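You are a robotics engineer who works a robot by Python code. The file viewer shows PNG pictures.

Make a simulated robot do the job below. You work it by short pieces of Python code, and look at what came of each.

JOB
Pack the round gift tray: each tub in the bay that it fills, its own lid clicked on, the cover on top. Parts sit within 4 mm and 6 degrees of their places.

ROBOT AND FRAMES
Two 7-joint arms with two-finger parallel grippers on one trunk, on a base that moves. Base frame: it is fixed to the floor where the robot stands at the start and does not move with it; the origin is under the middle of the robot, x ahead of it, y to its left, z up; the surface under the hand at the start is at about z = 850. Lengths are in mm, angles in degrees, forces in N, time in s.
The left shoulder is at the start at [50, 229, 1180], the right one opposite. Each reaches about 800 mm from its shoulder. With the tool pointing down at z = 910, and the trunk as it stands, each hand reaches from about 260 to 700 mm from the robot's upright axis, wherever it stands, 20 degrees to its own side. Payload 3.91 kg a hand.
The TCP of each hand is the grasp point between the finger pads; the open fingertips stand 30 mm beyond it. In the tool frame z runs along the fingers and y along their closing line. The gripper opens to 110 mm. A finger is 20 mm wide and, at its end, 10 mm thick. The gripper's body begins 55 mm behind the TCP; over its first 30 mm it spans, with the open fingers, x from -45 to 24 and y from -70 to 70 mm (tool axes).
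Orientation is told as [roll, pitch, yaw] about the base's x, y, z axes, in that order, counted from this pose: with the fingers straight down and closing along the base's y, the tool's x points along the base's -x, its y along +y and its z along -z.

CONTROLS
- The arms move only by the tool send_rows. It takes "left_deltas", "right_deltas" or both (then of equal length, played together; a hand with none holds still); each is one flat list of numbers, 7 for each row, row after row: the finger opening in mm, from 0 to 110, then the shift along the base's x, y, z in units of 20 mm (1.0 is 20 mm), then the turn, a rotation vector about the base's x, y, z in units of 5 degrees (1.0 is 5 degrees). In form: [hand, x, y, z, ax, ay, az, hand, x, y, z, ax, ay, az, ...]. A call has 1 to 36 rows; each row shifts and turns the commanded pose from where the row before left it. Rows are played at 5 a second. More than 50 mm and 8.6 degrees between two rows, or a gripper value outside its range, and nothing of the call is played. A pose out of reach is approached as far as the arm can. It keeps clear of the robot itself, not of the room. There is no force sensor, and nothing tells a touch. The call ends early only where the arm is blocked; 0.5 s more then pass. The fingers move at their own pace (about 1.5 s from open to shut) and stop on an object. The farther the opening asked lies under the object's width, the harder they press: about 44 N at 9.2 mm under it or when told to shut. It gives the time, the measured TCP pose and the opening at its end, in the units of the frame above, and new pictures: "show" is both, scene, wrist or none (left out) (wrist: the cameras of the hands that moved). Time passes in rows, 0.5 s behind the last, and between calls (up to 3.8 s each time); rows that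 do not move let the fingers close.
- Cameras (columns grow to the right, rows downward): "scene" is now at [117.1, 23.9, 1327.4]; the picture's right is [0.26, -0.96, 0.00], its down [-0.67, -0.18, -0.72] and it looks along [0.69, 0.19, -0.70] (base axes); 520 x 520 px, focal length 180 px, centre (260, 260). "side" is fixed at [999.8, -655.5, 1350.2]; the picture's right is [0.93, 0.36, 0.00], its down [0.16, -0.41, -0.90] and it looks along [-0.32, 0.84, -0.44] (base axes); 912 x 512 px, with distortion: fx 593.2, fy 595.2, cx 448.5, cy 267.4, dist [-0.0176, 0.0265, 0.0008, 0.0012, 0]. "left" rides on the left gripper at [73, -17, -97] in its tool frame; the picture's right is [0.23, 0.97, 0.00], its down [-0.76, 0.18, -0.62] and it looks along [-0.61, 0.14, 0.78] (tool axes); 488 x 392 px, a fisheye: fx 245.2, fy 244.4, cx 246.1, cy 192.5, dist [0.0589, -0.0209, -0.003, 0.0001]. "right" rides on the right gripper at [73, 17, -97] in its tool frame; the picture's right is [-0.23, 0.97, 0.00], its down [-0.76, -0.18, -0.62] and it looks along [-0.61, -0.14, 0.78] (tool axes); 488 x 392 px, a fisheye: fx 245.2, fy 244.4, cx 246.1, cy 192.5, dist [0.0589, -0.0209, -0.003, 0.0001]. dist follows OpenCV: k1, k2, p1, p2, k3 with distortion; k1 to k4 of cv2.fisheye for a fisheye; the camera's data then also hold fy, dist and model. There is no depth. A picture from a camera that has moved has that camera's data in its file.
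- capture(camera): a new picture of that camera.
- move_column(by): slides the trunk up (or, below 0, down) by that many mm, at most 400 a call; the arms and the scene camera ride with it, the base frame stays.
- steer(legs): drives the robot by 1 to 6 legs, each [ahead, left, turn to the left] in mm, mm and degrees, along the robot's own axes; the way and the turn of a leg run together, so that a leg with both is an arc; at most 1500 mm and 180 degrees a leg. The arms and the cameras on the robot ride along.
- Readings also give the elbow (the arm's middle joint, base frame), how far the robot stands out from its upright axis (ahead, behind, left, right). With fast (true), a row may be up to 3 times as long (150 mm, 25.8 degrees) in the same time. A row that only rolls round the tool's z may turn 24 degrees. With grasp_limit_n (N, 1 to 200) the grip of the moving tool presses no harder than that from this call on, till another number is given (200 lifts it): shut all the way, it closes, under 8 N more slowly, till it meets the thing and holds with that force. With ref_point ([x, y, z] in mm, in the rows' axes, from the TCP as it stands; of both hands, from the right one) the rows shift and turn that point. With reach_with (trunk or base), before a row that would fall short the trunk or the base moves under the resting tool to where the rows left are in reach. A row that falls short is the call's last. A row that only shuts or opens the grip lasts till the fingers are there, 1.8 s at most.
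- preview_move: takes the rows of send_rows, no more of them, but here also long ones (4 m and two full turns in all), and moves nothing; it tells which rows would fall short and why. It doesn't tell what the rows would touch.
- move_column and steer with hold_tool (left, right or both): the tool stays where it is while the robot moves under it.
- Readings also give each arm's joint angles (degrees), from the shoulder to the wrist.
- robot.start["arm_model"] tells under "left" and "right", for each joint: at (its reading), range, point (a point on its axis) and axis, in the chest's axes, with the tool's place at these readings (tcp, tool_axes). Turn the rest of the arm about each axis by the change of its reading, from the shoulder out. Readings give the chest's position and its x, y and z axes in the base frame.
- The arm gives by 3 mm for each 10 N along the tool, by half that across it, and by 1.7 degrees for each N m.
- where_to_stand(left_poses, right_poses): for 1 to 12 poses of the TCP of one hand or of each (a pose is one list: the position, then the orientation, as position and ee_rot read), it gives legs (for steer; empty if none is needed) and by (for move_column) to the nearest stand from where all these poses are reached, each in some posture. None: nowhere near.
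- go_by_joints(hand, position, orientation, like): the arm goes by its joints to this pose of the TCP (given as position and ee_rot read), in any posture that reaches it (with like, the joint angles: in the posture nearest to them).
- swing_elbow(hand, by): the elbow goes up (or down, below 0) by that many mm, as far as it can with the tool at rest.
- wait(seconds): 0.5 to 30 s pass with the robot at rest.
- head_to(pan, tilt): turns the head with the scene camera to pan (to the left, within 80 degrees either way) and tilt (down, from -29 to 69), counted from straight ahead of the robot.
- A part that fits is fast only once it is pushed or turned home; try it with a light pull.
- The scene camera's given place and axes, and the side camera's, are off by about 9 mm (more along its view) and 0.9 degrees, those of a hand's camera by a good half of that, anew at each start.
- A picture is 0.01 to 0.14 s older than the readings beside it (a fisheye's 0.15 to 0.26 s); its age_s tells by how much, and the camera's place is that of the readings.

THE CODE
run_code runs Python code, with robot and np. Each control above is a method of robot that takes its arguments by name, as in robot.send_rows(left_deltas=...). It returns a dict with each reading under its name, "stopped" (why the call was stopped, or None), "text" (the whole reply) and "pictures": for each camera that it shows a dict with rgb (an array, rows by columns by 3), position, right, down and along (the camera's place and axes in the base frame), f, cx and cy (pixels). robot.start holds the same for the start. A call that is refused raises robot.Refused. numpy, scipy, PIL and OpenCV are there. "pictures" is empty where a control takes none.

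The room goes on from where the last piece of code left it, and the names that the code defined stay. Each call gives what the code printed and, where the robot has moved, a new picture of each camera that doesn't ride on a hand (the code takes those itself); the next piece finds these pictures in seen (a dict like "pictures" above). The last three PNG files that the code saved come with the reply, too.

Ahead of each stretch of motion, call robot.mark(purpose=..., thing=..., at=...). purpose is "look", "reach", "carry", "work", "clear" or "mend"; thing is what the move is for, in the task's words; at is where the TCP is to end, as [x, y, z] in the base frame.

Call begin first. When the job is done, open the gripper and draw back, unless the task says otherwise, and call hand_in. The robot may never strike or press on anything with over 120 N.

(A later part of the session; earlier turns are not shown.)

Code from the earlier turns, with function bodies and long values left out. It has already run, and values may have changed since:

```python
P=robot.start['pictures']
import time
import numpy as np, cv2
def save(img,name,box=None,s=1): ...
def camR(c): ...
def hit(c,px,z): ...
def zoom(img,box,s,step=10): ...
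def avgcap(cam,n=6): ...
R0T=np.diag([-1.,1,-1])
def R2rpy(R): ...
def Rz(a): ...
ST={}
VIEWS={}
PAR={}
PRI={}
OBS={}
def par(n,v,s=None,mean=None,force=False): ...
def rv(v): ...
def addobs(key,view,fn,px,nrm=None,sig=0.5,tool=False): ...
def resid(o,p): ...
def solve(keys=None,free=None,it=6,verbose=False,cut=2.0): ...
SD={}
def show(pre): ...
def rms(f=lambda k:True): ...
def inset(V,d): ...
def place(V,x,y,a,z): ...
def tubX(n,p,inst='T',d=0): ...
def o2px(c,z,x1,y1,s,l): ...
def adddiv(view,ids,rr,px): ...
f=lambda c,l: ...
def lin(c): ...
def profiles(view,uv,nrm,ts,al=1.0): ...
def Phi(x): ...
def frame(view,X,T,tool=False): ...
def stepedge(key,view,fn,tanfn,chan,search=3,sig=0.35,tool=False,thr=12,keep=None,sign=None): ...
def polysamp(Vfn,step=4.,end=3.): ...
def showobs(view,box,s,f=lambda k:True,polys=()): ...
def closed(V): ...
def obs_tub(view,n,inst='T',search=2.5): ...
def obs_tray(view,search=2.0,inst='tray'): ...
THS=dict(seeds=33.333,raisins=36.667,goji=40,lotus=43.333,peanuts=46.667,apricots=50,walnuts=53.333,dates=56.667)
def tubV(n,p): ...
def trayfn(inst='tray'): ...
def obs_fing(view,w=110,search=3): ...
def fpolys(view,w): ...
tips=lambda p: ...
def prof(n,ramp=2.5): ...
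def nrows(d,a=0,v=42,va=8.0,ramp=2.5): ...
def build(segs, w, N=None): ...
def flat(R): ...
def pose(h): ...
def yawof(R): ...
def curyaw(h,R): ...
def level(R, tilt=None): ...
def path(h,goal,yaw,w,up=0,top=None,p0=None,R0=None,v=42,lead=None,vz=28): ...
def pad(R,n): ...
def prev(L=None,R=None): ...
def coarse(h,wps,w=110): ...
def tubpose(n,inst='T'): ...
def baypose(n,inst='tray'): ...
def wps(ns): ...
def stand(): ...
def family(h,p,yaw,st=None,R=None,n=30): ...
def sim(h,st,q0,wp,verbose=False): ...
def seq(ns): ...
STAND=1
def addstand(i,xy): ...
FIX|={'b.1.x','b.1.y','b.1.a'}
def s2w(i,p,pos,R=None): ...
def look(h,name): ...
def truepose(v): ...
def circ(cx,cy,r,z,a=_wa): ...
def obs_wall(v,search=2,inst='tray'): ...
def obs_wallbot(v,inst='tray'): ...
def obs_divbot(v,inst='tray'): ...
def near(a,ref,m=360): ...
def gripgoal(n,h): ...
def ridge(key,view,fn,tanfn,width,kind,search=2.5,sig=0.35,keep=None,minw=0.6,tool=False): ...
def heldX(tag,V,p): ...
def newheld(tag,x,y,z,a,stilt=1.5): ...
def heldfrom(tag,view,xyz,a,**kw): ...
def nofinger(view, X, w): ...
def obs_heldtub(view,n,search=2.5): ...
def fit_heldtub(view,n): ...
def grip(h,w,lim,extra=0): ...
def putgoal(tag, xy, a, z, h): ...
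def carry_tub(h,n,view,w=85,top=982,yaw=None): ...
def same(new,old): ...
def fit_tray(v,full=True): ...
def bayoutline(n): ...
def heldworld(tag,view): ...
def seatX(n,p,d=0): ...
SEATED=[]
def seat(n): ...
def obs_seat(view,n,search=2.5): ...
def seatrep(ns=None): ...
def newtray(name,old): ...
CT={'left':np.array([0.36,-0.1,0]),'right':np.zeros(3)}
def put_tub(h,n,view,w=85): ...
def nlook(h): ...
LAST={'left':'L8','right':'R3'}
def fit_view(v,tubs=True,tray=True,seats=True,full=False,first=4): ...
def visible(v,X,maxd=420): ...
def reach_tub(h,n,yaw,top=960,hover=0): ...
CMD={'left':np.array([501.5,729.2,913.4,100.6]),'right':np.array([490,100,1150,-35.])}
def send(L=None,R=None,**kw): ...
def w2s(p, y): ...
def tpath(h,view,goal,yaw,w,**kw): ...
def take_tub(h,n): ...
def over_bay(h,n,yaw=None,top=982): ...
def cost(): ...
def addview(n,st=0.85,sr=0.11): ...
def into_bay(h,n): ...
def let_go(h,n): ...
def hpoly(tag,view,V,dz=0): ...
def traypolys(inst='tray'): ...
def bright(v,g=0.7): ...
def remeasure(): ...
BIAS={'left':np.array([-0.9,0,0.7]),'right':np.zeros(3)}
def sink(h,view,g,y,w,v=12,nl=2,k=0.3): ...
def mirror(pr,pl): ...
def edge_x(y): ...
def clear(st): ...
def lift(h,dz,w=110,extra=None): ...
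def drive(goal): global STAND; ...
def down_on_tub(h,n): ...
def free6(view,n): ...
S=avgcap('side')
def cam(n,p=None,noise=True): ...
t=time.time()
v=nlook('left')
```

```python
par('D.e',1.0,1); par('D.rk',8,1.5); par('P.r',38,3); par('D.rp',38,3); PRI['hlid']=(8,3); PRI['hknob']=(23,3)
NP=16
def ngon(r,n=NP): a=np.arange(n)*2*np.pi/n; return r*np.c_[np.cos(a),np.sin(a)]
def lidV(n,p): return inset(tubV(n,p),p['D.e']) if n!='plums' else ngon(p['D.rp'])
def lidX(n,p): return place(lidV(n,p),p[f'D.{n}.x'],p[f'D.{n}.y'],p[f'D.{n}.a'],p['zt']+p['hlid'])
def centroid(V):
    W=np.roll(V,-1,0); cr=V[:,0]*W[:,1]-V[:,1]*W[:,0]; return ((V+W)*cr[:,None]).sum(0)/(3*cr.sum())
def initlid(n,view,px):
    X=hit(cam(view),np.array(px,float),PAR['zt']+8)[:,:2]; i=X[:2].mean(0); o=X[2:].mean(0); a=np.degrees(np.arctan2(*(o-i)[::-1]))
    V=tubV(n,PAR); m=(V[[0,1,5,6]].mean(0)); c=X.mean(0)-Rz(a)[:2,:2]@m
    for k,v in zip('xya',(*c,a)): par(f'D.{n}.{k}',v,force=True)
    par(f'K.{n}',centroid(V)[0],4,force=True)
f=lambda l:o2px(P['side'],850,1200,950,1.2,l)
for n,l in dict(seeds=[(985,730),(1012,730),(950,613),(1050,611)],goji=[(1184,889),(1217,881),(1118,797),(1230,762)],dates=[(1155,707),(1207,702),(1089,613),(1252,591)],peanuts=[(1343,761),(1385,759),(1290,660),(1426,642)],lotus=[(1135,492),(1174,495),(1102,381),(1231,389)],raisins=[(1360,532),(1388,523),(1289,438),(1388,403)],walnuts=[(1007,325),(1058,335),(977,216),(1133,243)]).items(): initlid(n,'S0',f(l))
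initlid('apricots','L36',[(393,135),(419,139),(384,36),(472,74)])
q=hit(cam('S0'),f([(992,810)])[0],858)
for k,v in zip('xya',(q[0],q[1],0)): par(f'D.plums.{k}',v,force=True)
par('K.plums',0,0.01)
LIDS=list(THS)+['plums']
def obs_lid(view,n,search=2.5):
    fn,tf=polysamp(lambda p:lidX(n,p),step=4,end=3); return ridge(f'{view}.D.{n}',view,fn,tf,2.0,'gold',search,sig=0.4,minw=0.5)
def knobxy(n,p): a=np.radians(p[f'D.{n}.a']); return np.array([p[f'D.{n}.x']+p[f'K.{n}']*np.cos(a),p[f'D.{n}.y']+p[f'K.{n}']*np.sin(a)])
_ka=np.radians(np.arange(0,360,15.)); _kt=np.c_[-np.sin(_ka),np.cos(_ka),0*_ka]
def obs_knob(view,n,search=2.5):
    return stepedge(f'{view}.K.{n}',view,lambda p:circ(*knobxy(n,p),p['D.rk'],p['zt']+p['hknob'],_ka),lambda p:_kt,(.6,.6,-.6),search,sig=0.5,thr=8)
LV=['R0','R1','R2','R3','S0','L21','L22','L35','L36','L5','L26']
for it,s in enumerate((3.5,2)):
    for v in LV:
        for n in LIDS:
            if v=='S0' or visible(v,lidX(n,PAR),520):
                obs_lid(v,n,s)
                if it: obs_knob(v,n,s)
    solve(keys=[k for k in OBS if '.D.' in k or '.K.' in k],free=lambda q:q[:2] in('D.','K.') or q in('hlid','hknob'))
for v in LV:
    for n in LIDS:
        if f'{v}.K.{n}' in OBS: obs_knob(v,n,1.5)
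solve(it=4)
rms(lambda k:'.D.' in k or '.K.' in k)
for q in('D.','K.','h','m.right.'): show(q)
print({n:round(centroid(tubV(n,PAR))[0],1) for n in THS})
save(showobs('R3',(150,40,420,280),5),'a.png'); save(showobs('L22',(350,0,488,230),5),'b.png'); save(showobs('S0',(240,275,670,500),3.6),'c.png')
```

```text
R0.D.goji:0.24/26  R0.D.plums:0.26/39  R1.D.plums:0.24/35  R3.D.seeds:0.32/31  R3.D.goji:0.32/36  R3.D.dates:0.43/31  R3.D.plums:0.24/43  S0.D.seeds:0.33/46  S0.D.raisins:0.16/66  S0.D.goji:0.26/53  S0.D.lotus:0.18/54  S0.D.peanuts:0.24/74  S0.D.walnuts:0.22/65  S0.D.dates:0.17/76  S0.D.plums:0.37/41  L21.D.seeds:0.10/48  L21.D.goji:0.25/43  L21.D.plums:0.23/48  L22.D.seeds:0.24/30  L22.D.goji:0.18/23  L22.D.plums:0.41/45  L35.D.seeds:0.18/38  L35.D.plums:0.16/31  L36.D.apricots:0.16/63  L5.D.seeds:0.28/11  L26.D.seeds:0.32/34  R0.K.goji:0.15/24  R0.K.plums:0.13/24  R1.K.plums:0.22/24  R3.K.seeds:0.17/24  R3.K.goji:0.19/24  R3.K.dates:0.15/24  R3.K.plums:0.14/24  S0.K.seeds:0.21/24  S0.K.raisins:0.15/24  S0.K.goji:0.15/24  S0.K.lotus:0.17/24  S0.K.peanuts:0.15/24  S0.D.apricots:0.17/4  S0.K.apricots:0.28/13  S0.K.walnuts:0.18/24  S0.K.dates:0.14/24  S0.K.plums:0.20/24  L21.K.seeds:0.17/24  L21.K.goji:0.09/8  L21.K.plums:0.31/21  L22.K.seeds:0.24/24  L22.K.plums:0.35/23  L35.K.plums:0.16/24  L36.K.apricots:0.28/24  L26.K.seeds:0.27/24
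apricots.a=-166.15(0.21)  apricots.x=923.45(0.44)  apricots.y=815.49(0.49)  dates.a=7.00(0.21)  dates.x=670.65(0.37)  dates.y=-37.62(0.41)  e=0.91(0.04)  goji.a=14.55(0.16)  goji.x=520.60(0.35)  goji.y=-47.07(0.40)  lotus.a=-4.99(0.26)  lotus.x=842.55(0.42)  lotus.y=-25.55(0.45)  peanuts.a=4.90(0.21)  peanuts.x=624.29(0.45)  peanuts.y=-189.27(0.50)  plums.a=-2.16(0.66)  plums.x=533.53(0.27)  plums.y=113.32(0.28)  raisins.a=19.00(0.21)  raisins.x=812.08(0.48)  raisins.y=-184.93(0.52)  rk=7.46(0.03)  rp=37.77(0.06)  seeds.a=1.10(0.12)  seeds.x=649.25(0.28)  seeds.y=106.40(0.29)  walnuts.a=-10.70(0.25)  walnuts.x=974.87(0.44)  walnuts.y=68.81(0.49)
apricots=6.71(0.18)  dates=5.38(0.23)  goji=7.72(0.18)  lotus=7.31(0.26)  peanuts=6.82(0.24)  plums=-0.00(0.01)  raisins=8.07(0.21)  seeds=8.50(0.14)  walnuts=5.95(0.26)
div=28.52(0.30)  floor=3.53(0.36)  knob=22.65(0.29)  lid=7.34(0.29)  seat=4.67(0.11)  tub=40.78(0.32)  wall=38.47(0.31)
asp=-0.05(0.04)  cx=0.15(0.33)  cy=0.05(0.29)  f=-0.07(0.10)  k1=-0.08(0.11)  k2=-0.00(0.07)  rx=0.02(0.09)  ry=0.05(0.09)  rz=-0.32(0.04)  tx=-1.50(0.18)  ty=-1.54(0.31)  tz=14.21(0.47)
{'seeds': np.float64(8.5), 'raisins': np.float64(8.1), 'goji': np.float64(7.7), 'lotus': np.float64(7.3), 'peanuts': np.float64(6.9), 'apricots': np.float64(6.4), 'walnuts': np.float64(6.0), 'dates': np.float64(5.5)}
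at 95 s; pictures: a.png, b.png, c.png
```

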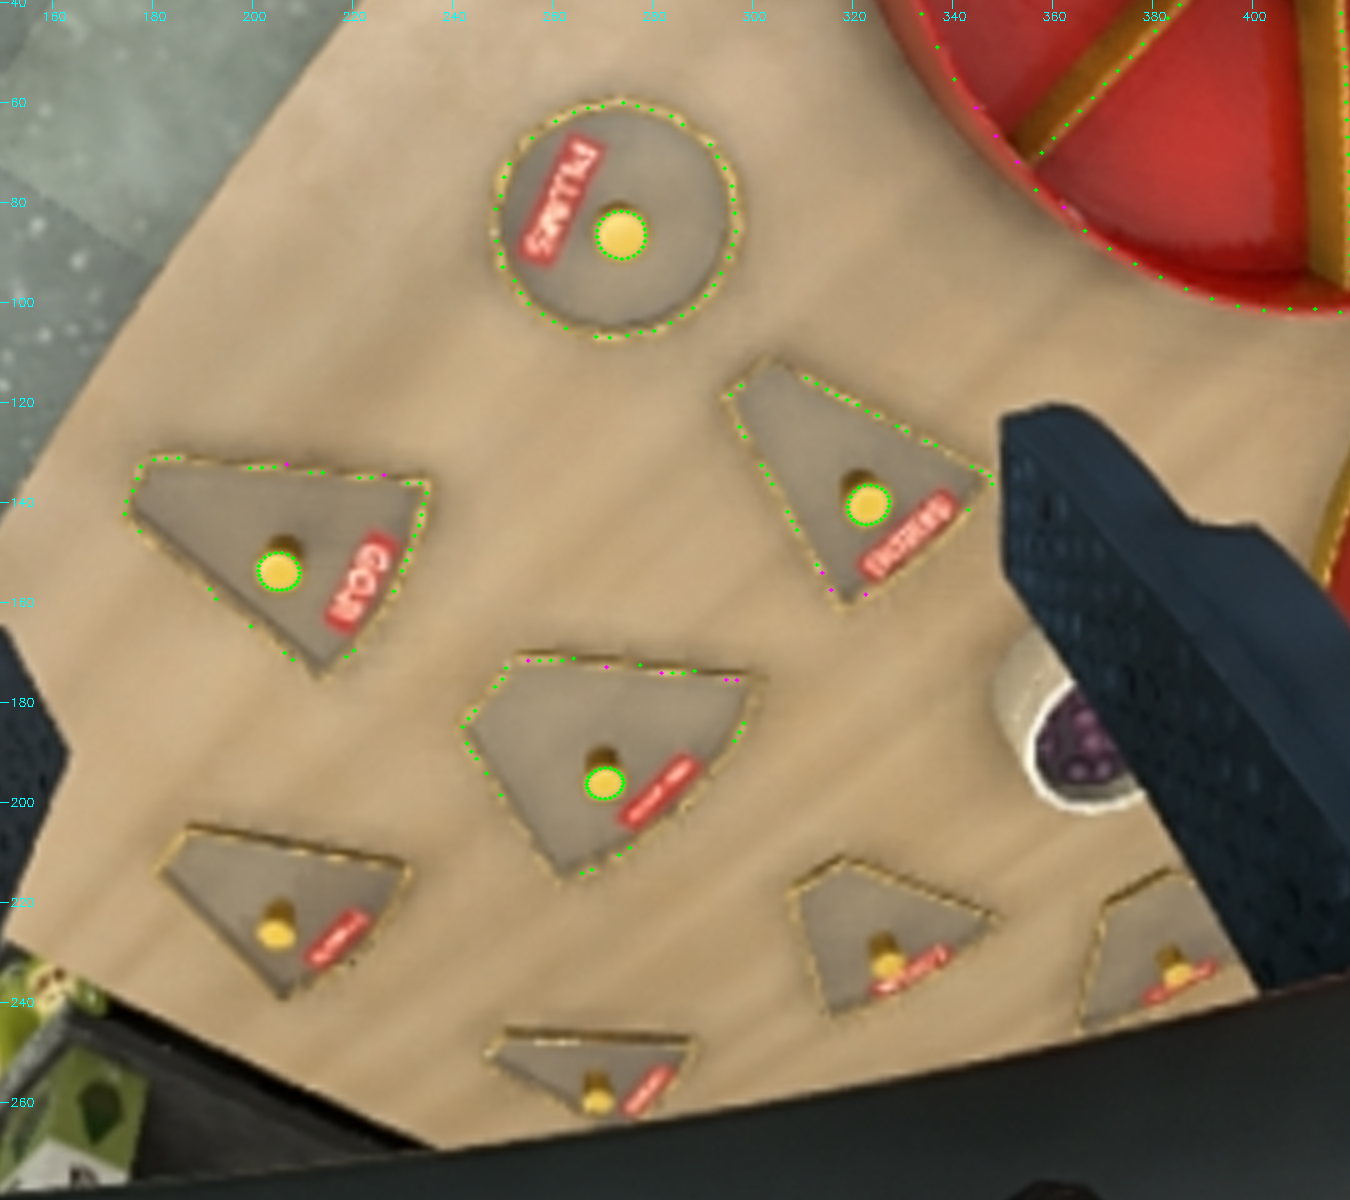

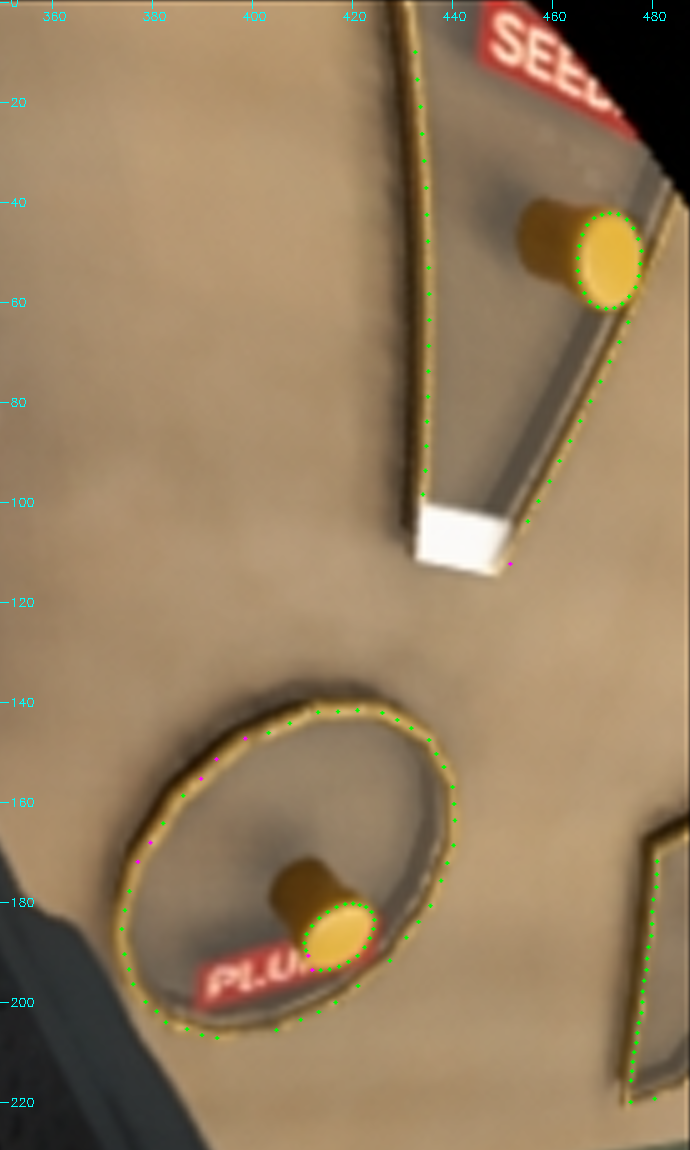

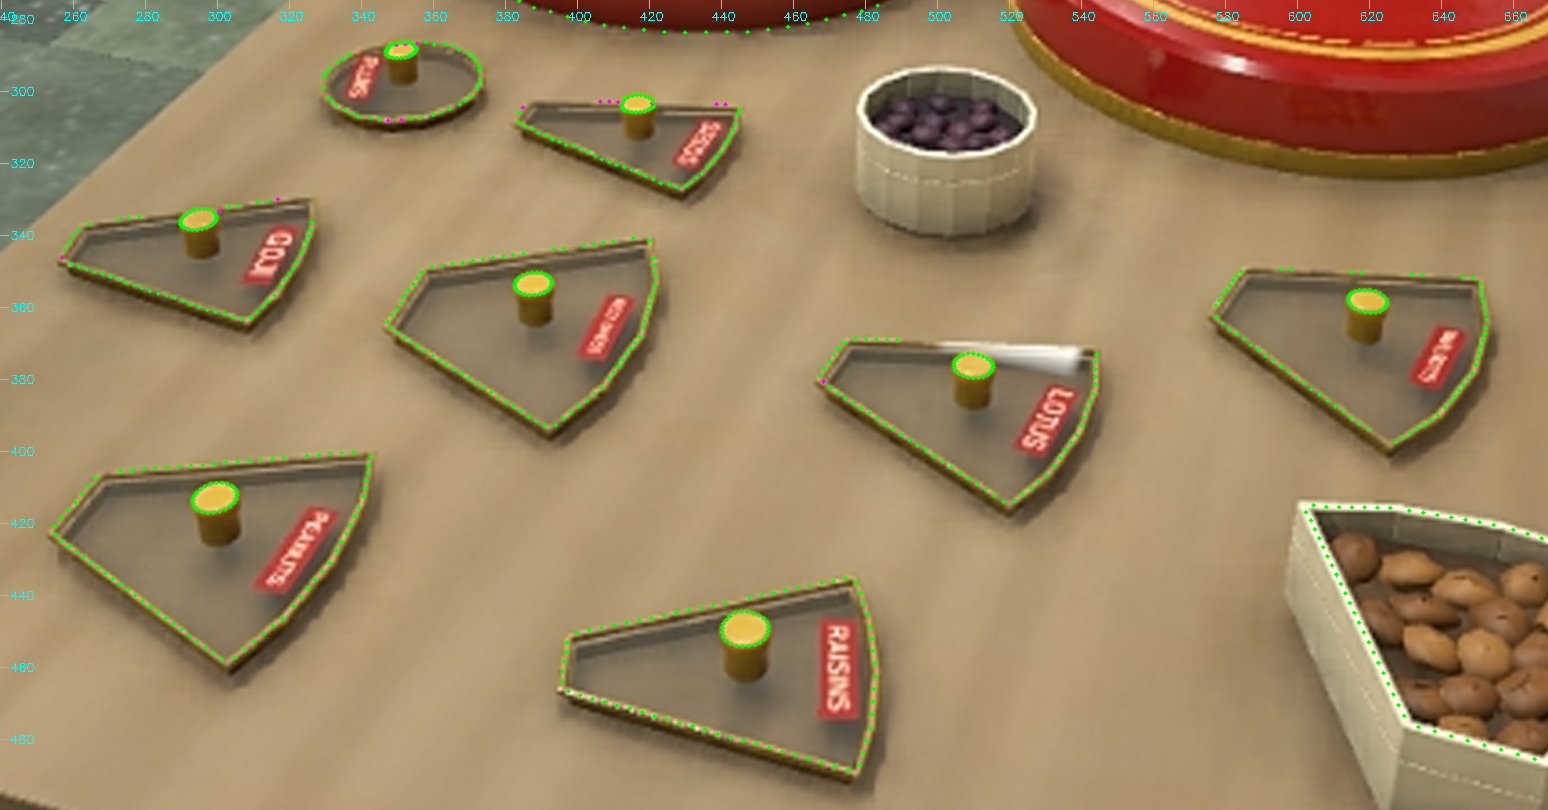

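```python
for n in THS: PAR[f'K.{n}']=centroid(tubV(n,PAR))[0]; FIX.add(f'K.{n}')
LIDTABLE=list(LIDS)
GAP=2.5
def knobgoal(n): return np.r_[knobxy(n,PAR),PAR['zt']+PAR['hlid']+GAP+30]
def fit_lidview(v,ns=None,first=5):
    ns=[n for n in (ns or LIDTABLE) if visible(v,lidX(n,PAR),330)]
    for s in (first,2):
        for n in ns: obs_lid(v,n,s); obs_knob(v,n,s)
        ks=[k for k in OBS if OBS[k]['view']==v and not OBS[k]['tool']]
        solve(keys=ks,free=lambda q:q.startswith(f'v.{v}.'),cut=3)
    solve(keys=[k for k in OBS if OBS[k]['view']==v or '.D.' in k or '.K.' in k],free=lambda q:q.startswith(f'v.{v}.') or (q[:2]=='D.' and q.count('.')==2),it=3)
    rms(lambda k:OBS[k]['view']==v); t,R=truepose(v); print('true',t.round(2),R2rpy(R).round(2).tolist())
def reach_lid(h,n,yaw,w0,top=965,up=20,hover=0,w=40,other=None):
    g=knobgoal(n)+[0,0,hover]; R=tpath(h,None,g-BIAS[h],yaw,w,top=top,up=up,lead=1)
    k=min(len(R)-2,10); R[:,0]=np.interp(np.arange(len(R)),[0,2,k],[w0,w0,w])
    kw={h[0].upper():R}; kw.update(other or {})
    t=prev(**kw)['text']; print(len(R),g.round(1),round(yaw,1),t); assert 'every row' in t
    robot.mark(purpose='reach',thing=n+' lid',at=(g-[0,0,hover]).tolist())
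    send(**kw); CT[h]=np.zeros(3)
    v=nlook(h); fit_lidview(v); t,R=truepose(v); d=Rz(-yawof(R))@(t-knobgoal(n)); print('off (tool x,y,z)',d.round(1))
    save(showobs(v,(60,0,440,260),3.4),'a.png'); return d
reach_lid('left','apricots',25,110)
```

```text
24 [917.2 813.9 890.4] 25 every row is in reach
24 rows; t 100.3 stopped None base [214.5, 564.5, -49.0] chest [216.6, 564.6, 1246.0]
  left [918.3, 814.5, 889.5] [-0.1, 0.0, 24.9] w 39.5 q [54.5, 90.5, -91.4, 63.6, -71.2, 57.5, -138.5] elb [664.3, 873.7, 1233.5]
  right [253.9, 88.3, 1150.4] [0.1, 0.3, -74.1] w 109.9 q [111.4, 66.3, -96.6, 117.1, -76.1, 97.5, -103.6] elb [-45.0, 91.4, 1296.7]
L43 tcp [916.9 814.6 889.7] [-0.1, -0.07, 24.9]
L43.D.apricots:0.16/55  L43.K.apricots:0.57/24
true [916.84 813.4  889.07] [-0.15, 0.03, 24.89]
off (tool x,y,z) [-0.5 -0.4 -1.3]
at 100 s; pictures: scene, side, a.png
```

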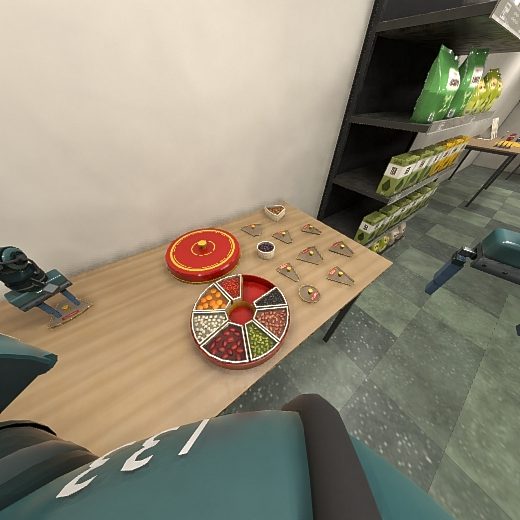

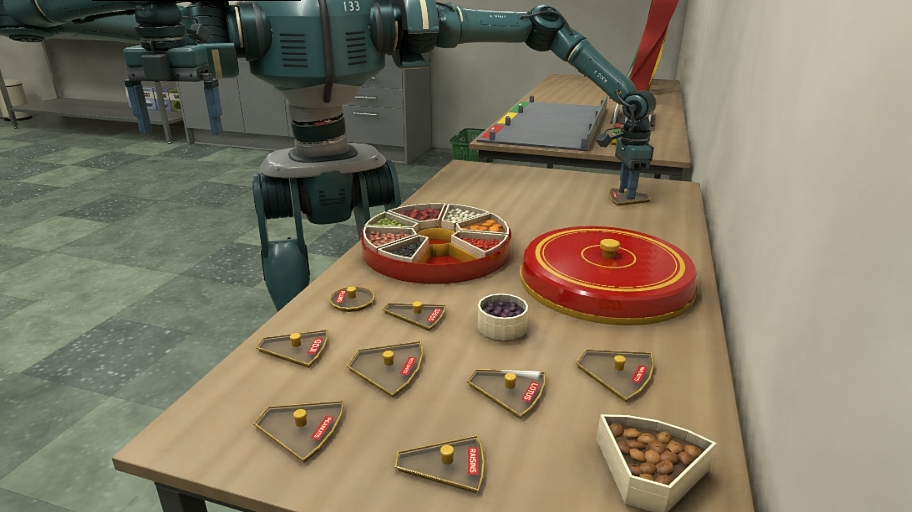

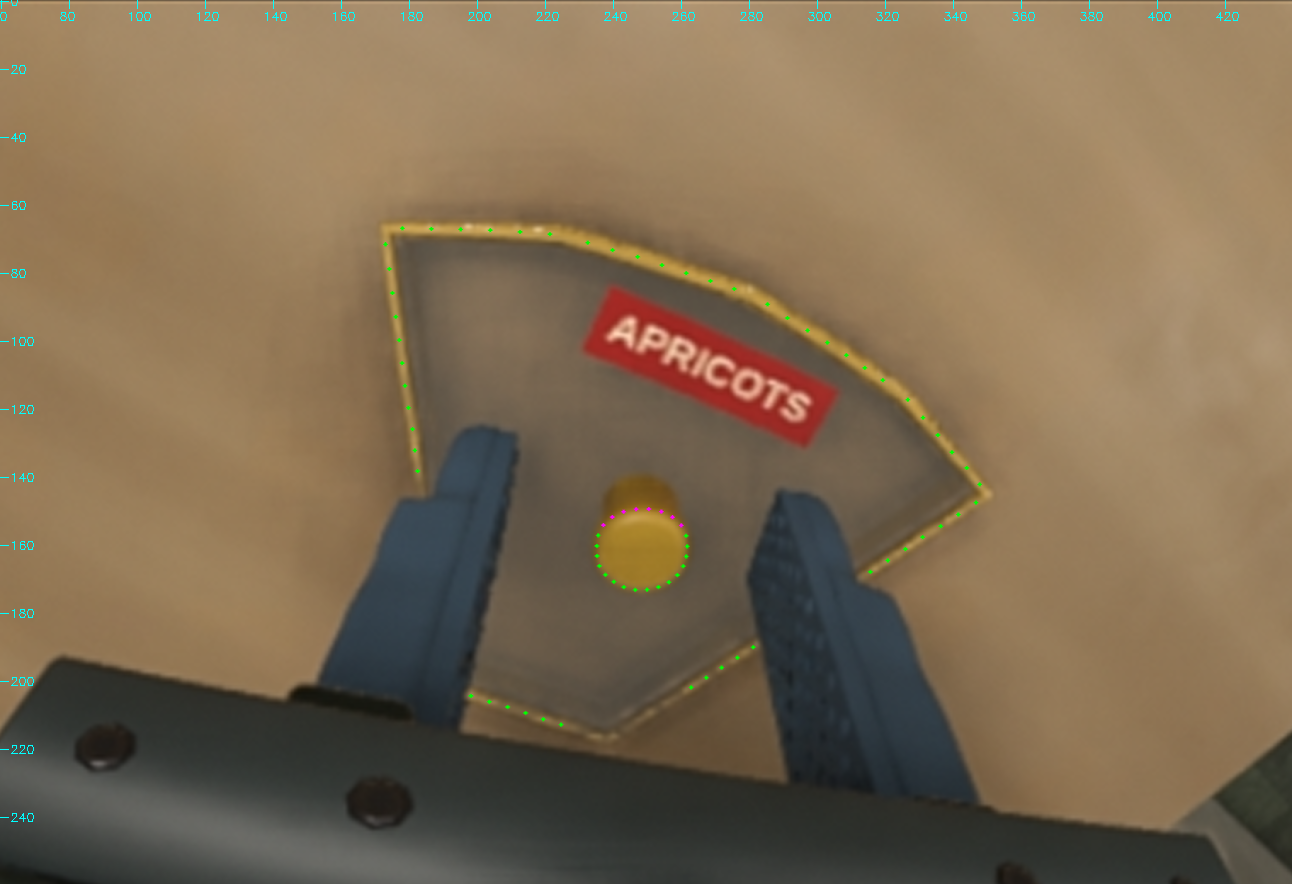

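```python
def obs_heldlid(view,n,search=2.5,w=14):
    fn,tf=polysamp(lambda p:heldX('D'+n,lidV(n,p),p),step=3,end=2.5)
    return ridge(f'{view}.G.{n}',view,fn,tf,2.0,'gold',search,tool=True,keep=nofinger(view,fn(PAR),w))
def obs_heldknob(view,n):
    def fn(p):
        X=heldX('D'+n,np.array([[p[f'K.{n}'],0.]]),p)[0]; return X[None]
    addobs(f'{view}.GK.{n}',view,fn,[[0,0]])
def fit_heldlid(view,n,first=5):
    for s in (first,2):
        k=obs_heldlid(view,n,s); solve(keys=[f'{view}.G.{n}'],free=lambda q:q.startswith('H.'),cut=3 if s>3 else 2)
    print(k,end=' '); rms(lambda q:q==f'{view}.G.{n}'); show(f'H.D{n}.')
    print('   knob in hand',(heldX('D'+n,np.array([[PAR[f'K.{n}'],0.]]),PAR)[0]@R0T).round(2))
def take_lid(h,n,lim=40):
    v=LAST[h]; heldfrom('D'+n,v,[PAR[f'D.{n}.x'],PAR[f'D.{n}.y'],PAR['zt']+PAR['hlid']],PAR[f'D.{n}.a'],stilt=1.0)
    r=grip(h,0,lim); assert 10<r[h+'_width']<17,r[h+'_width']
    LIDTABLE.remove(n); v2=nlook(h); same(v2,v); fit_heldlid(v2,n); save(showobs(v2,(60,0,440,260),3.4),'a.png'); return v2
take_lid('left','apricots')
st=stand(); park=np.r_[np.array(st[:2])+Rz(st[2])[:2,:2]@[400,280],1010]; print(park)
R=tpath('left',None,park,25+70,0,top=1010,up=30); print(len(R),prev(L=R)['text'])
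```

```text
1 rows; t 101.0 stopped None base [214.5, 564.5, -49.0] chest [216.6, 564.6, 1246.0]
  left [918.3, 814.5, 889.4] [-0.1, 0.0, 24.9] w 14.1 q [54.5, 90.5, -91.4, 63.6, -71.2, 57.5, -138.4] elb [664.3, 873.7, 1233.5]
  right [253.9, 88.3, 1150.4] [0.1, 0.3, -74.1] w 109.9 q [111.4, 66.3, -96.6, 117.1, -76.1, 97.5, -103.6] elb [-45.0, 91.4, 1296.7]
L44 tcp [917.  814.7 889.7] [-0.09, -0.06, 24.91]
74 L44.G.apricots:0.16/74
a=168.73(0.18)  rx=-0.40(0.59)  ry=0.07(0.32)  x=6.75(0.07)  y=-1.17(0.14)  z=-30.95(0.27)
   knob in hand [  0.43   0.09 -30.96]
[ 690.34229406  446.41269603 1010.        ]
16 every row is in reach
at 101 s; pictures: scene, side, a.png
```

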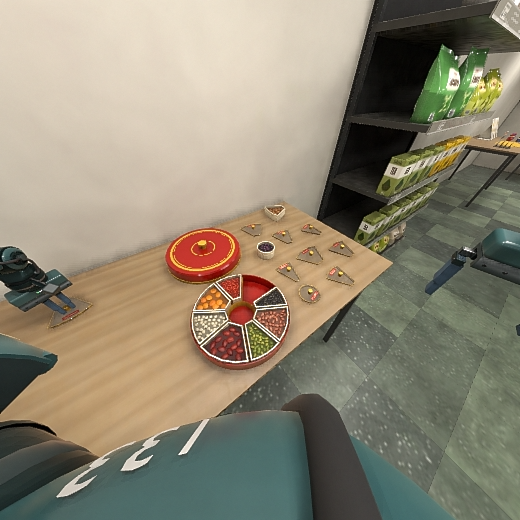

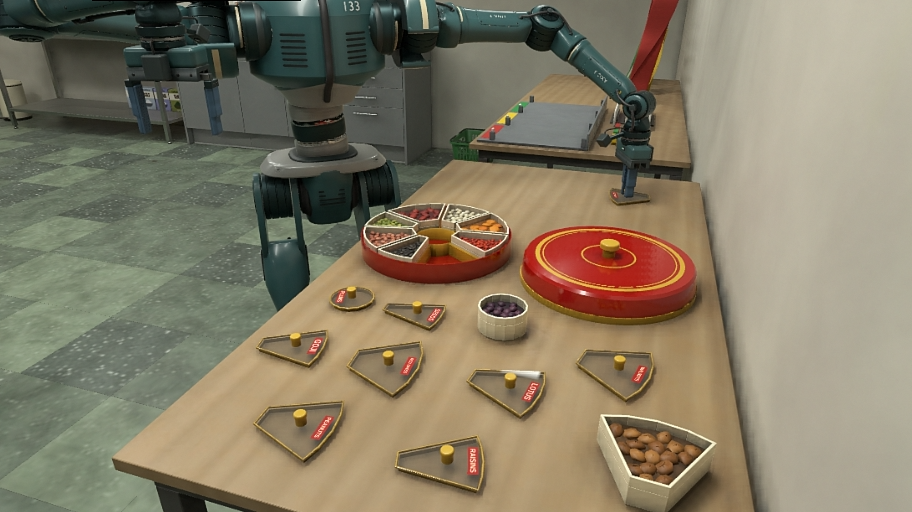

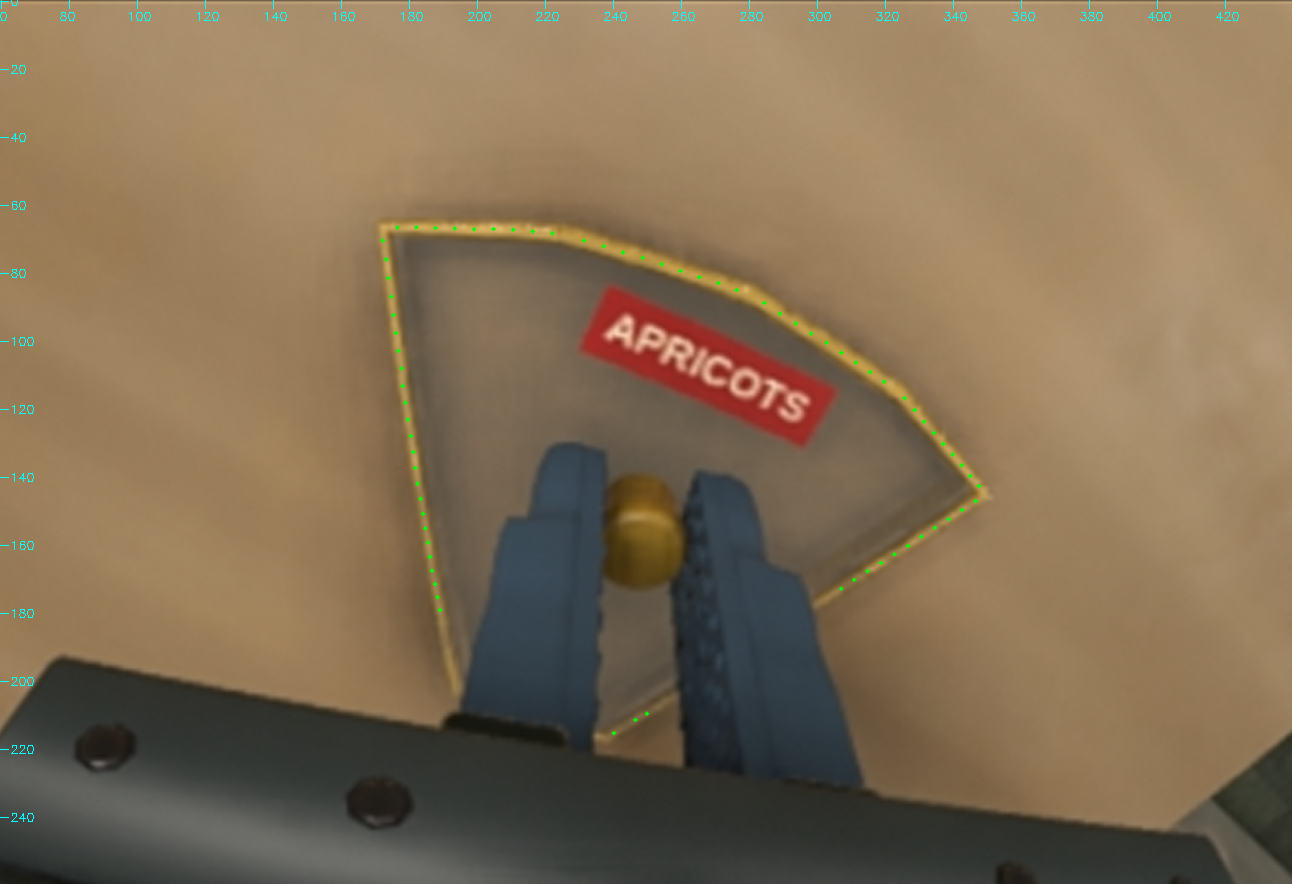

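```python
c=cam('S0'); q=hit(c,[501.8,305.3],PAR['zt']+PAR['htub']); print(q)
for k,v in zip('xya',(q[0],q[1],0)): par(f'T.plums.{k}',v,force=True)
_tubV=tubV
def tubV(n,p): return ngon(p['P.r']) if n=='plums' else _tubV(n,p)
best=None
for a0 in (0,6,11,17):
    PAR['T.plums.a']=a0
    for s in (3,2):
        for v in ('S0','R0','R1','R2','L5','L1'): obs_tub(v,'plums',search=s)
        ks=[k for k in OBS if k.endswith('T.plums')]; solve(keys=ks,free=lambda q:q.startswith('T.plums') or q=='P.r')
    print(a0,[round(PAR[f'T.plums.{k}'],2) for k in 'xya'],round(PAR['P.r'],2),round(sum((resid(OBS[k],PAR)**2).sum() for k in ks),1))
wt=tubpose('walnuts')[0]; wb=baypose('walnuts')[0]; pt=tubpose('plums')[0]; hub=np.array([PAR['tray.x'],PAR['tray.y']])
def bayknob(n):
    if n=='plums': return hub
    b,a=baypose(n); return b+PAR[f'K.{n}']*np.array([np.cos(np.radians(a)),np.sin(np.radians(a))])
def lidturn(n): return (baypose(n)[1]-PAR[f'D.{n}.a']+180)%360-180
print({n:round(lidturn(n)) for n in THS})
qR=ST['right_joint angles']
for st in [(238,20,50,1247),(238,20,50,1190),(228,-10,60,1247)]:
    p0=np.r_[np.array(st[:2])+Rz(st[2])[:2,:2]@[385,-282],st[3]-97]
    wp=[('start',p0,st[2]-25),('wal hover',[*wt,960],-1),('wal grip',[*wt,913],-1),('wal up',[*wt,985],-1),('wal bay',[*wb,970],-147.6),('wal put',[*wb,920],-147.6),('plum hov',[*pt,960],-100),('plum',[*pt,913],-100),('hub',[*hub,970],-100),('hub put',[*hub,925],-100),
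        ('wlid',[*knobxy('walnuts',PAR),890],-50),('wlid put',[*bayknob('walnuts'),930],-97),('lot',[*knobxy('lotus',PAR),890],-130),('lot put',[*bayknob('lotus'),930],-45),('rai',[*knobxy('raisins',PAR),890],-170),('rai put',[*bayknob('raisins'),930],-12)]
    print(st,'clear',round(clear(st))); sim('right',st,qR,wp,True)
```

```text
[795.73123196 119.37861551 891.36153158]
0 [np.float64(796.76), np.float64(119.94), np.float64(-0.61)] 38.51 97.3
6 [np.float64(796.75), np.float64(119.94), np.float64(4.47)] 38.5 105.0
11 [np.float64(796.76), np.float64(119.94), np.float64(12.45)] 38.51 104.6
17 [np.float64(796.76), np.float64(119.95), np.float64(18.53)] 38.51 103.3
{'seeds': -102, 'raisins': 158, 'goji': -26, 'lotus': 86, 'peanuts': -146, 'apricots': -160, 'walnuts': -47, 'dates': 124}
(238, 20, 50, 1247) clear 40
  start            [ 111.   66.  -97.  117.  -76.   97. -103.] margin 18 err 0.0 elb [ 186. -504.   50.]
  wal hover        [  83.   67. -109.   31.  -69.   75. -167.] margin 5 err 0.0 elb [ 187. -507.  -24.]
  wal grip         [  63.   62.  -74.   23.  -88.   75. -170.] margin 2 err 1.3 elb [ 199. -493.  -70.]
  wal up           [  71.   69.  -74.   34.  -92.   83. -164.] margin 3 err 0.0 elb [ 174. -511.  -37.]
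  wal bay          [  67.   36.  -76.   99. -108.   93.   79.] margin 16 err 0.0 elb [ 295. -394.  -96.]
  wal put          [  63.   35.  -79.   96. -112.   88.   77.] margin 23 err 0.0 elb [ 289. -390. -116.]
  plum hov         [  66.   68.  -78.  101. -101.   82.    3.] margin 28 err 0.0 elb [ 176. -508.  -52.]
  plum             [  62.   65.  -80.   97. -104.   76.    2.] margin 35 err 0.0 elb [ 181. -503.  -66.]
  hub              [  72.   19.  -81.   84. -107.   92.   34.] margin 23 err 0.0 elb [ 336. -311.  -89.]
  hub put          [  68.   18.  -83.   81. -110.   87.   32.] margin 25 err 0.0 elb [ 330. -306. -109.]
  wlid             [ 66.  53. -80.  43. -93.  73. -91.] margin 28 err 0.0 elb [ 236. -465.  -79.]
  wlid put         [  67.   37.  -83.   98. -109.   86.   27.] margin 29 err 0.0 elb [ 291. -398.  -99.]
  lot              [ 54.  84. -82.  95. -96.  63.  12.] margin 30 err 0.0 elb [  94. -535.  -28.]
  lot put          [  75.   -4.  -85.   40. -105.   82.  -41.] margin 19 err 0.0 elb [ 347. -189.  -81.]
  rai              [ 48. 105. -92. 101. -87.  46.  34.] margin 24 err 0.0 elb [   5. -534.   40.]
  rai put          [  70.    9.  -89.   86. -110.   87.  -40.] margin 17 err 0.0 elb [ 341. -256. -105.]
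(238, 20, 50, 1190) clear 40
  start            [ 111.   66.  -97.  117.  -76.   97. -103.] margin 18 err 0.0 elb [ 186. -504.   50.]
  wal hover        [  92.   70. -107.   37.  -77.   82. -164.] margin 8 err 0.0 elb [ 172. -515.   -1.]
  wal grip         [  84.   68. -107.   33.  -72.   76. -166.] margin 6 err 0.0 elb [ 183. -509.  -20.]
  wal up           [  97.   71. -107.   37.  -80.   85. -163.] margin 7 err 0.0 elb [ 169. -516.    8.]
  wal bay          [  98.   36. -106.  101.  -86.   78.   82.] margin 17 err 0.0 elb [ 310. -396.   31.]
  wal put          [  93.   35. -109.  100.  -90.   73.   82.] margin 38 err 0.0 elb [ 315. -391.    8.]
  plum hov         [ 101.   69. -110.  103.  -89.   79.    4.] margin 36 err 0.0 elb [ 180. -511.   17.]
  plum             [  95.   67. -113.  101.  -91.   72.    4.] margin 34 err 0.0 elb [ 188. -507.    5.]
  hub              [  96.   19. -104.   86.  -83.   79.   36.] margin 34 err 0.0 elb [ 348. -311.   27.]
  hub put          [  92.   18. -106.   85.  -87.   74.   36.] margin 37 err 0.0 elb [ 351. -307.    4.]
  wlid             [  85.   57. -108.   51.  -78.   72.  -88.] margin 37 err 0.0 elb [ 233. -479.  -21.]
  wlid put         [  94.   36. -108.  101.  -90.   74.   31.] margin 36 err 0.0 elb [ 311. -397.   13.]
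  lot              [  95.   88. -116.  100.  -93.   70.   12.] margin 31 err 0.0 elb [  79. -538.   -6.]
  lot put          [  88.   -2. -103.   46.  -82.   79.  -38.] margin 21 err 0.0 elb [ 359. -200.  -16.]
  rai              [  98.  115. -115.  106.  -98.   74.   32.] margin 24 err 0.0 elb [ -63. -517.  -24.]
  rai put          [  92.    8. -105.   90.  -88.   75.  -37.] margin 12 err 0.0 elb [ 360. -252.    5.]
(228, -10, 60, 1247) clear 38
  start            [ 111.   66.  -97.  117.  -76.   97. -103.] margin 18 err 0.0 elb [ 186. -504.   50.]
  wal hover        [  87.   79. -118.   36.  -64.   72. -166.] margin 6 err 0.0 elb [ 126. -530.  -13.]
  wal grip         [  63.   74.  -95.   27.  -65.   70. -170.] margin 2 err 0.0 elb [ 143. -521.  -49.]
  wal up           [  78.   82.  -94.   38.  -78.   78. -164.] margin 4 err 0.0 elb [ 113. -533.  -15.]
  wal bay          [ 79.  47. -92. 102. -99.  82.  83.] margin 17 err 0.0 elb [ 270. -444.  -42.]
  wal put          [  75.   46.  -94.   98. -103.   76.   82.] margin 34 err 0.0 elb [ 272. -437.  -62.]
  plum hov         [ 79.  79. -95. 103. -96.  75.   5.] margin 39 err 0.0 elb [ 126. -530.  -17.]
  plum             [ 74.  76. -98.  99. -98.  68.   5.] margin 42 err 0.0 elb [ 138. -526.  -28.]
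  hub              [ 81.  30. -93.  87. -97.  82.  38.] margin 33 err 0.0 elb [ 325. -367.  -43.]
  hub put          [  77.   29.  -95.   84. -100.   78.   37.] margin 34 err 0.0 elb [ 324. -361.  -64.]
  wlid             [ 69.  65. -94.  47. -80.  67. -89.] margin 38 err 0.0 elb [ 188. -502.  -54.]
  wlid put         [  77.   47.  -96.  100. -102.   76.   32.] margin 39 err 0.0 elb [ 269. -443.  -52.]
  lot              [  69.   94. -102.   97.  -92.   57.   13.] margin 35 err 0.0 elb [  45. -540.   -3.]
  lot put          [ 79.   8. -94.  45. -94.  78. -37.] margin 31 err 0.0 elb [ 353. -254.  -62.]
  rai              [  68.  115. -112.  102.  -88.   47.   34.] margin 27 err 0.0 elb [ -59. -517.   36.]
  rai put          [  78.   18.  -97.   88. -101.   79.  -36.] margin 15 err 0.0 elb [ 343. -308.  -64.]
at 101 s; pictures: none, as the robot has not moved
```

```python
robot.mark(purpose='carry',thing='apricots lid',at=park.tolist())
send(L=R)
v=nlook('left'); fit_heldlid(v,'apricots'); fit_view(v,tubs=False); save(showobs(v,(0,0,488,300),2.6),'b.png')
assert ST['left_joint angles'][1]<88
robot.mark(purpose='reach',thing='walnuts tub',at=[float(wt[0]),float(wt[1]),913])
drive([240,-25,50])
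for a in 'xy': PRI[f'b.{STAND}.{a}']=(0,1.5)
v=nlook('right'); fit_lidview(v); save(showobs(v,(0,0,488,300),2.6),'a.png')
print(prev(R=coarse('right',[([*wt,960],-1),([*wt,913],-1),([*wt,985],-1),([*wb,980],-147.6),([*wb,920],-147.6)]))['text'])
```

```text
16 rows; t 104.6 stopped None base [214.5, 564.5, -49.0] chest [216.6, 564.5, 1246.3]
  left [690.0, 445.9, 1008.6] [-0.1, -0.3, 95.0] w 14.1 q [65.9, 63.4, -70.3, 116.0, -100.4, 93.1, 14.6] elb [722.7, 742.0, 1186.9]
  right [254.0, 88.3, 1150.4] [0.1, 0.3, -74.1] w 109.9 q [111.4, 66.3, -96.6, 117.1, -76.2, 97.5, -103.6] elb [-45.0, 91.4, 1296.7]
L45 tcp [ 690.4  446.4 1009.6] [-0.1, -0.38, 95.13]
49 L45.G.apricots:0.32/49
a=168.83(0.24)  rx=-0.24(0.72)  ry=-0.02(0.63)  x=6.63(0.10)  y=-0.94(0.15)  z=-30.81(0.35)
   knob in hand [  0.31   0.31 -30.82]
L45.G.apricots:0.32/49  L45.tray:0.53/38  L45.wall:0.93/5  L45.B.lotus:0.24/56  L45.B.goji:0.10/33  L45.B.apricots:0.19/67  L45.B.seeds:0.15/18  L45.B.dates:0.13/83  L45.B.raisins:0.11/66  L45.B.peanuts:0.15/46
true [ 690.19  446.97 1007.99] [-0.12, -0.42, 94.7]
t 110.8 stopped None base [240.7, -28.1, 50.0] chest [242.0, -25.8, 1244.6]
  left [286.0, 459.4, 1009.5] [0.0, -0.4, -166.1] w 14.1 q [65.9, 63.4, -70.3, 116.1, -100.4, 93.1, 14.5] elb [-13.5, 444.2, 1188.7]
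  right [707.7, 84.3, 1148.8] [0.1, 0.3, 24.9] w 109.9 q [111.4, 66.3, -96.6, 117.1, -76.1, 97.5, -103.6] elb [743.6, -210.3, 1294.3]
left cmd [ 282.5  460.6 1010.   194. ]
right cmd [ 704.9   85.3 1150.4   24.9]
R4 tcp [ 709.4   86.2 1151. ] [0.12, 0.19, 24.89]
Traceback (most recent call last):
  File "code59", line 9, in <module>
    v=nlook('right'); fit_lidview(v); save(showobs(v,(0,0,488,300),2.6),'a.png')
                      ~~~~~~~~~~~^^^
  File "code56", line 11, in fit_lidview
    solve(keys=ks,free=lambda q:q.startswith(f'v.{v}.'),cut=3)
    ~~~~~^^^^^^^^^^^^^^^^^^^^^^^^^^^^^^^^^^^^^^^^^^^^^^^^^^^^^
ValueError: zero-size array to reduction operation maximum which has no identity
at 111 s; pictures: scene, side, b.png
```

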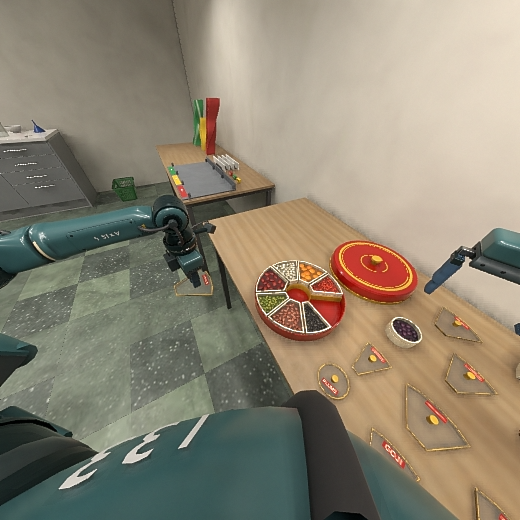

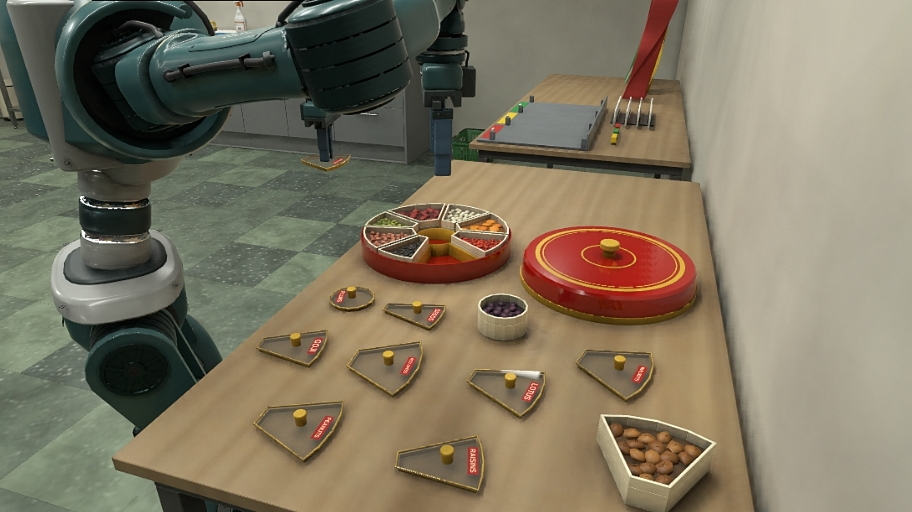

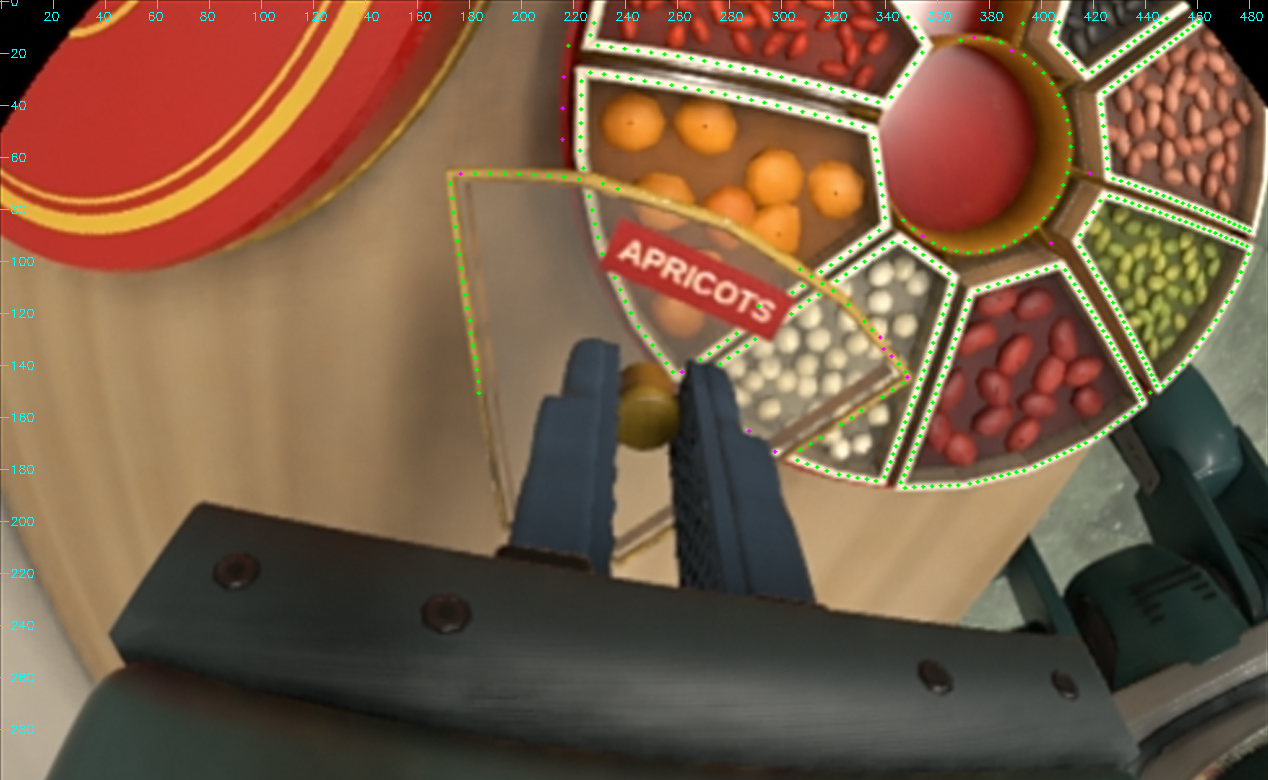

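```python
ONTABLE=['walnuts','plums']
def fit_lidview(v,ns=None,first=5,maxd=330):
    ns=[n for n in (ns or LIDTABLE) if visible(v,lidX(n,PAR),maxd)]
    for s in (first,2):
        for n in ns: obs_lid(v,n,s); obs_knob(v,n,s)
        for n in ONTABLE:
            if visible(v,tubX(n,PAR),maxd): obs_tub(v,n,search=s)
        ks=[k for k in OBS if OBS[k]['view']==v and not OBS[k]['tool']]
        solve(keys=ks,free=lambda q:q.startswith(f'v.{v}.'),cut=3)
    solve(keys=[k for k in OBS if OBS[k]['view']==v or '.D.' in k or '.K.' in k],free=lambda q:q.startswith(f'v.{v}.') or (q[:2]=='D.' and q.count('.')==2),it=3)
    rms(lambda k:OBS[k]['view']==v); t,R=truepose(v); print('true',t.round(2),R2rpy(R).round(2).tolist())
v='R4'; fit_lidview(v,maxd=520); obs_fing(v,110,1.5); solve(it=3); show(f'b.{STAND}.'); show('v.R4.'); show('m.right.'); show('T.plums.'); show('T.walnuts.')
CMD['right']=np.array([708.3,85.2,1150.2,24.9]); CMD['left']=np.array([286,460,1010,194.])
save(showobs(v,(0,0,488,300),3),'a.png')
print(prev(R=coarse('right',[([*wt,960],-1),([*wt,913],-1),([*wt,985],-1),([*wb,980],-147.6),([*wb,920],-147.6)]))['text'])
```

```text
R4.D.seeds:0.27/43  R4.K.seeds:0.07/24  R4.D.raisins:0.25/28  R4.K.raisins:0.19/24  R4.D.lotus:0.21/28  R4.K.lotus:0.18/24  R4.D.peanuts:0.21/43  R4.K.peanuts:0.14/24  R4.D.walnuts:0.33/29  R4.K.walnuts:0.16/24  R4.D.dates:0.28/60  R4.K.dates:0.10/24  R4.T.plums:0.19/48
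true [ 706.28   84.14 1149.39] [0.29, 0.32, 24.65]
a=-0.21(0.10)  x=-2.71(0.85)  y=-0.42(1.00)
rx=0.08(0.07)  ry=0.10(0.07)  rz=-0.04(0.10)  tx=-0.87(0.75)  ty=-0.14(0.77)  tz=-1.18(0.38)
asp=-0.05(0.04)  cx=-0.12(0.31)  cy=0.16(0.28)  f=-0.06(0.09)  k1=-0.05(0.10)  k2=0.01(0.07)  rx=0.01(0.08)  ry=0.07(0.08)  rz=-0.33(0.03)  tx=-1.62(0.16)  ty=-1.44(0.29)  tz=14.14(0.46)
a=19.21(0.89)  x=796.82(0.30)  y=120.07(0.31)
a=88.87(0.13)  x=1035.20(0.50)  y=-120.13(0.51)
every row is in reach
at 111 s; pictures: scene, side, a.png
```

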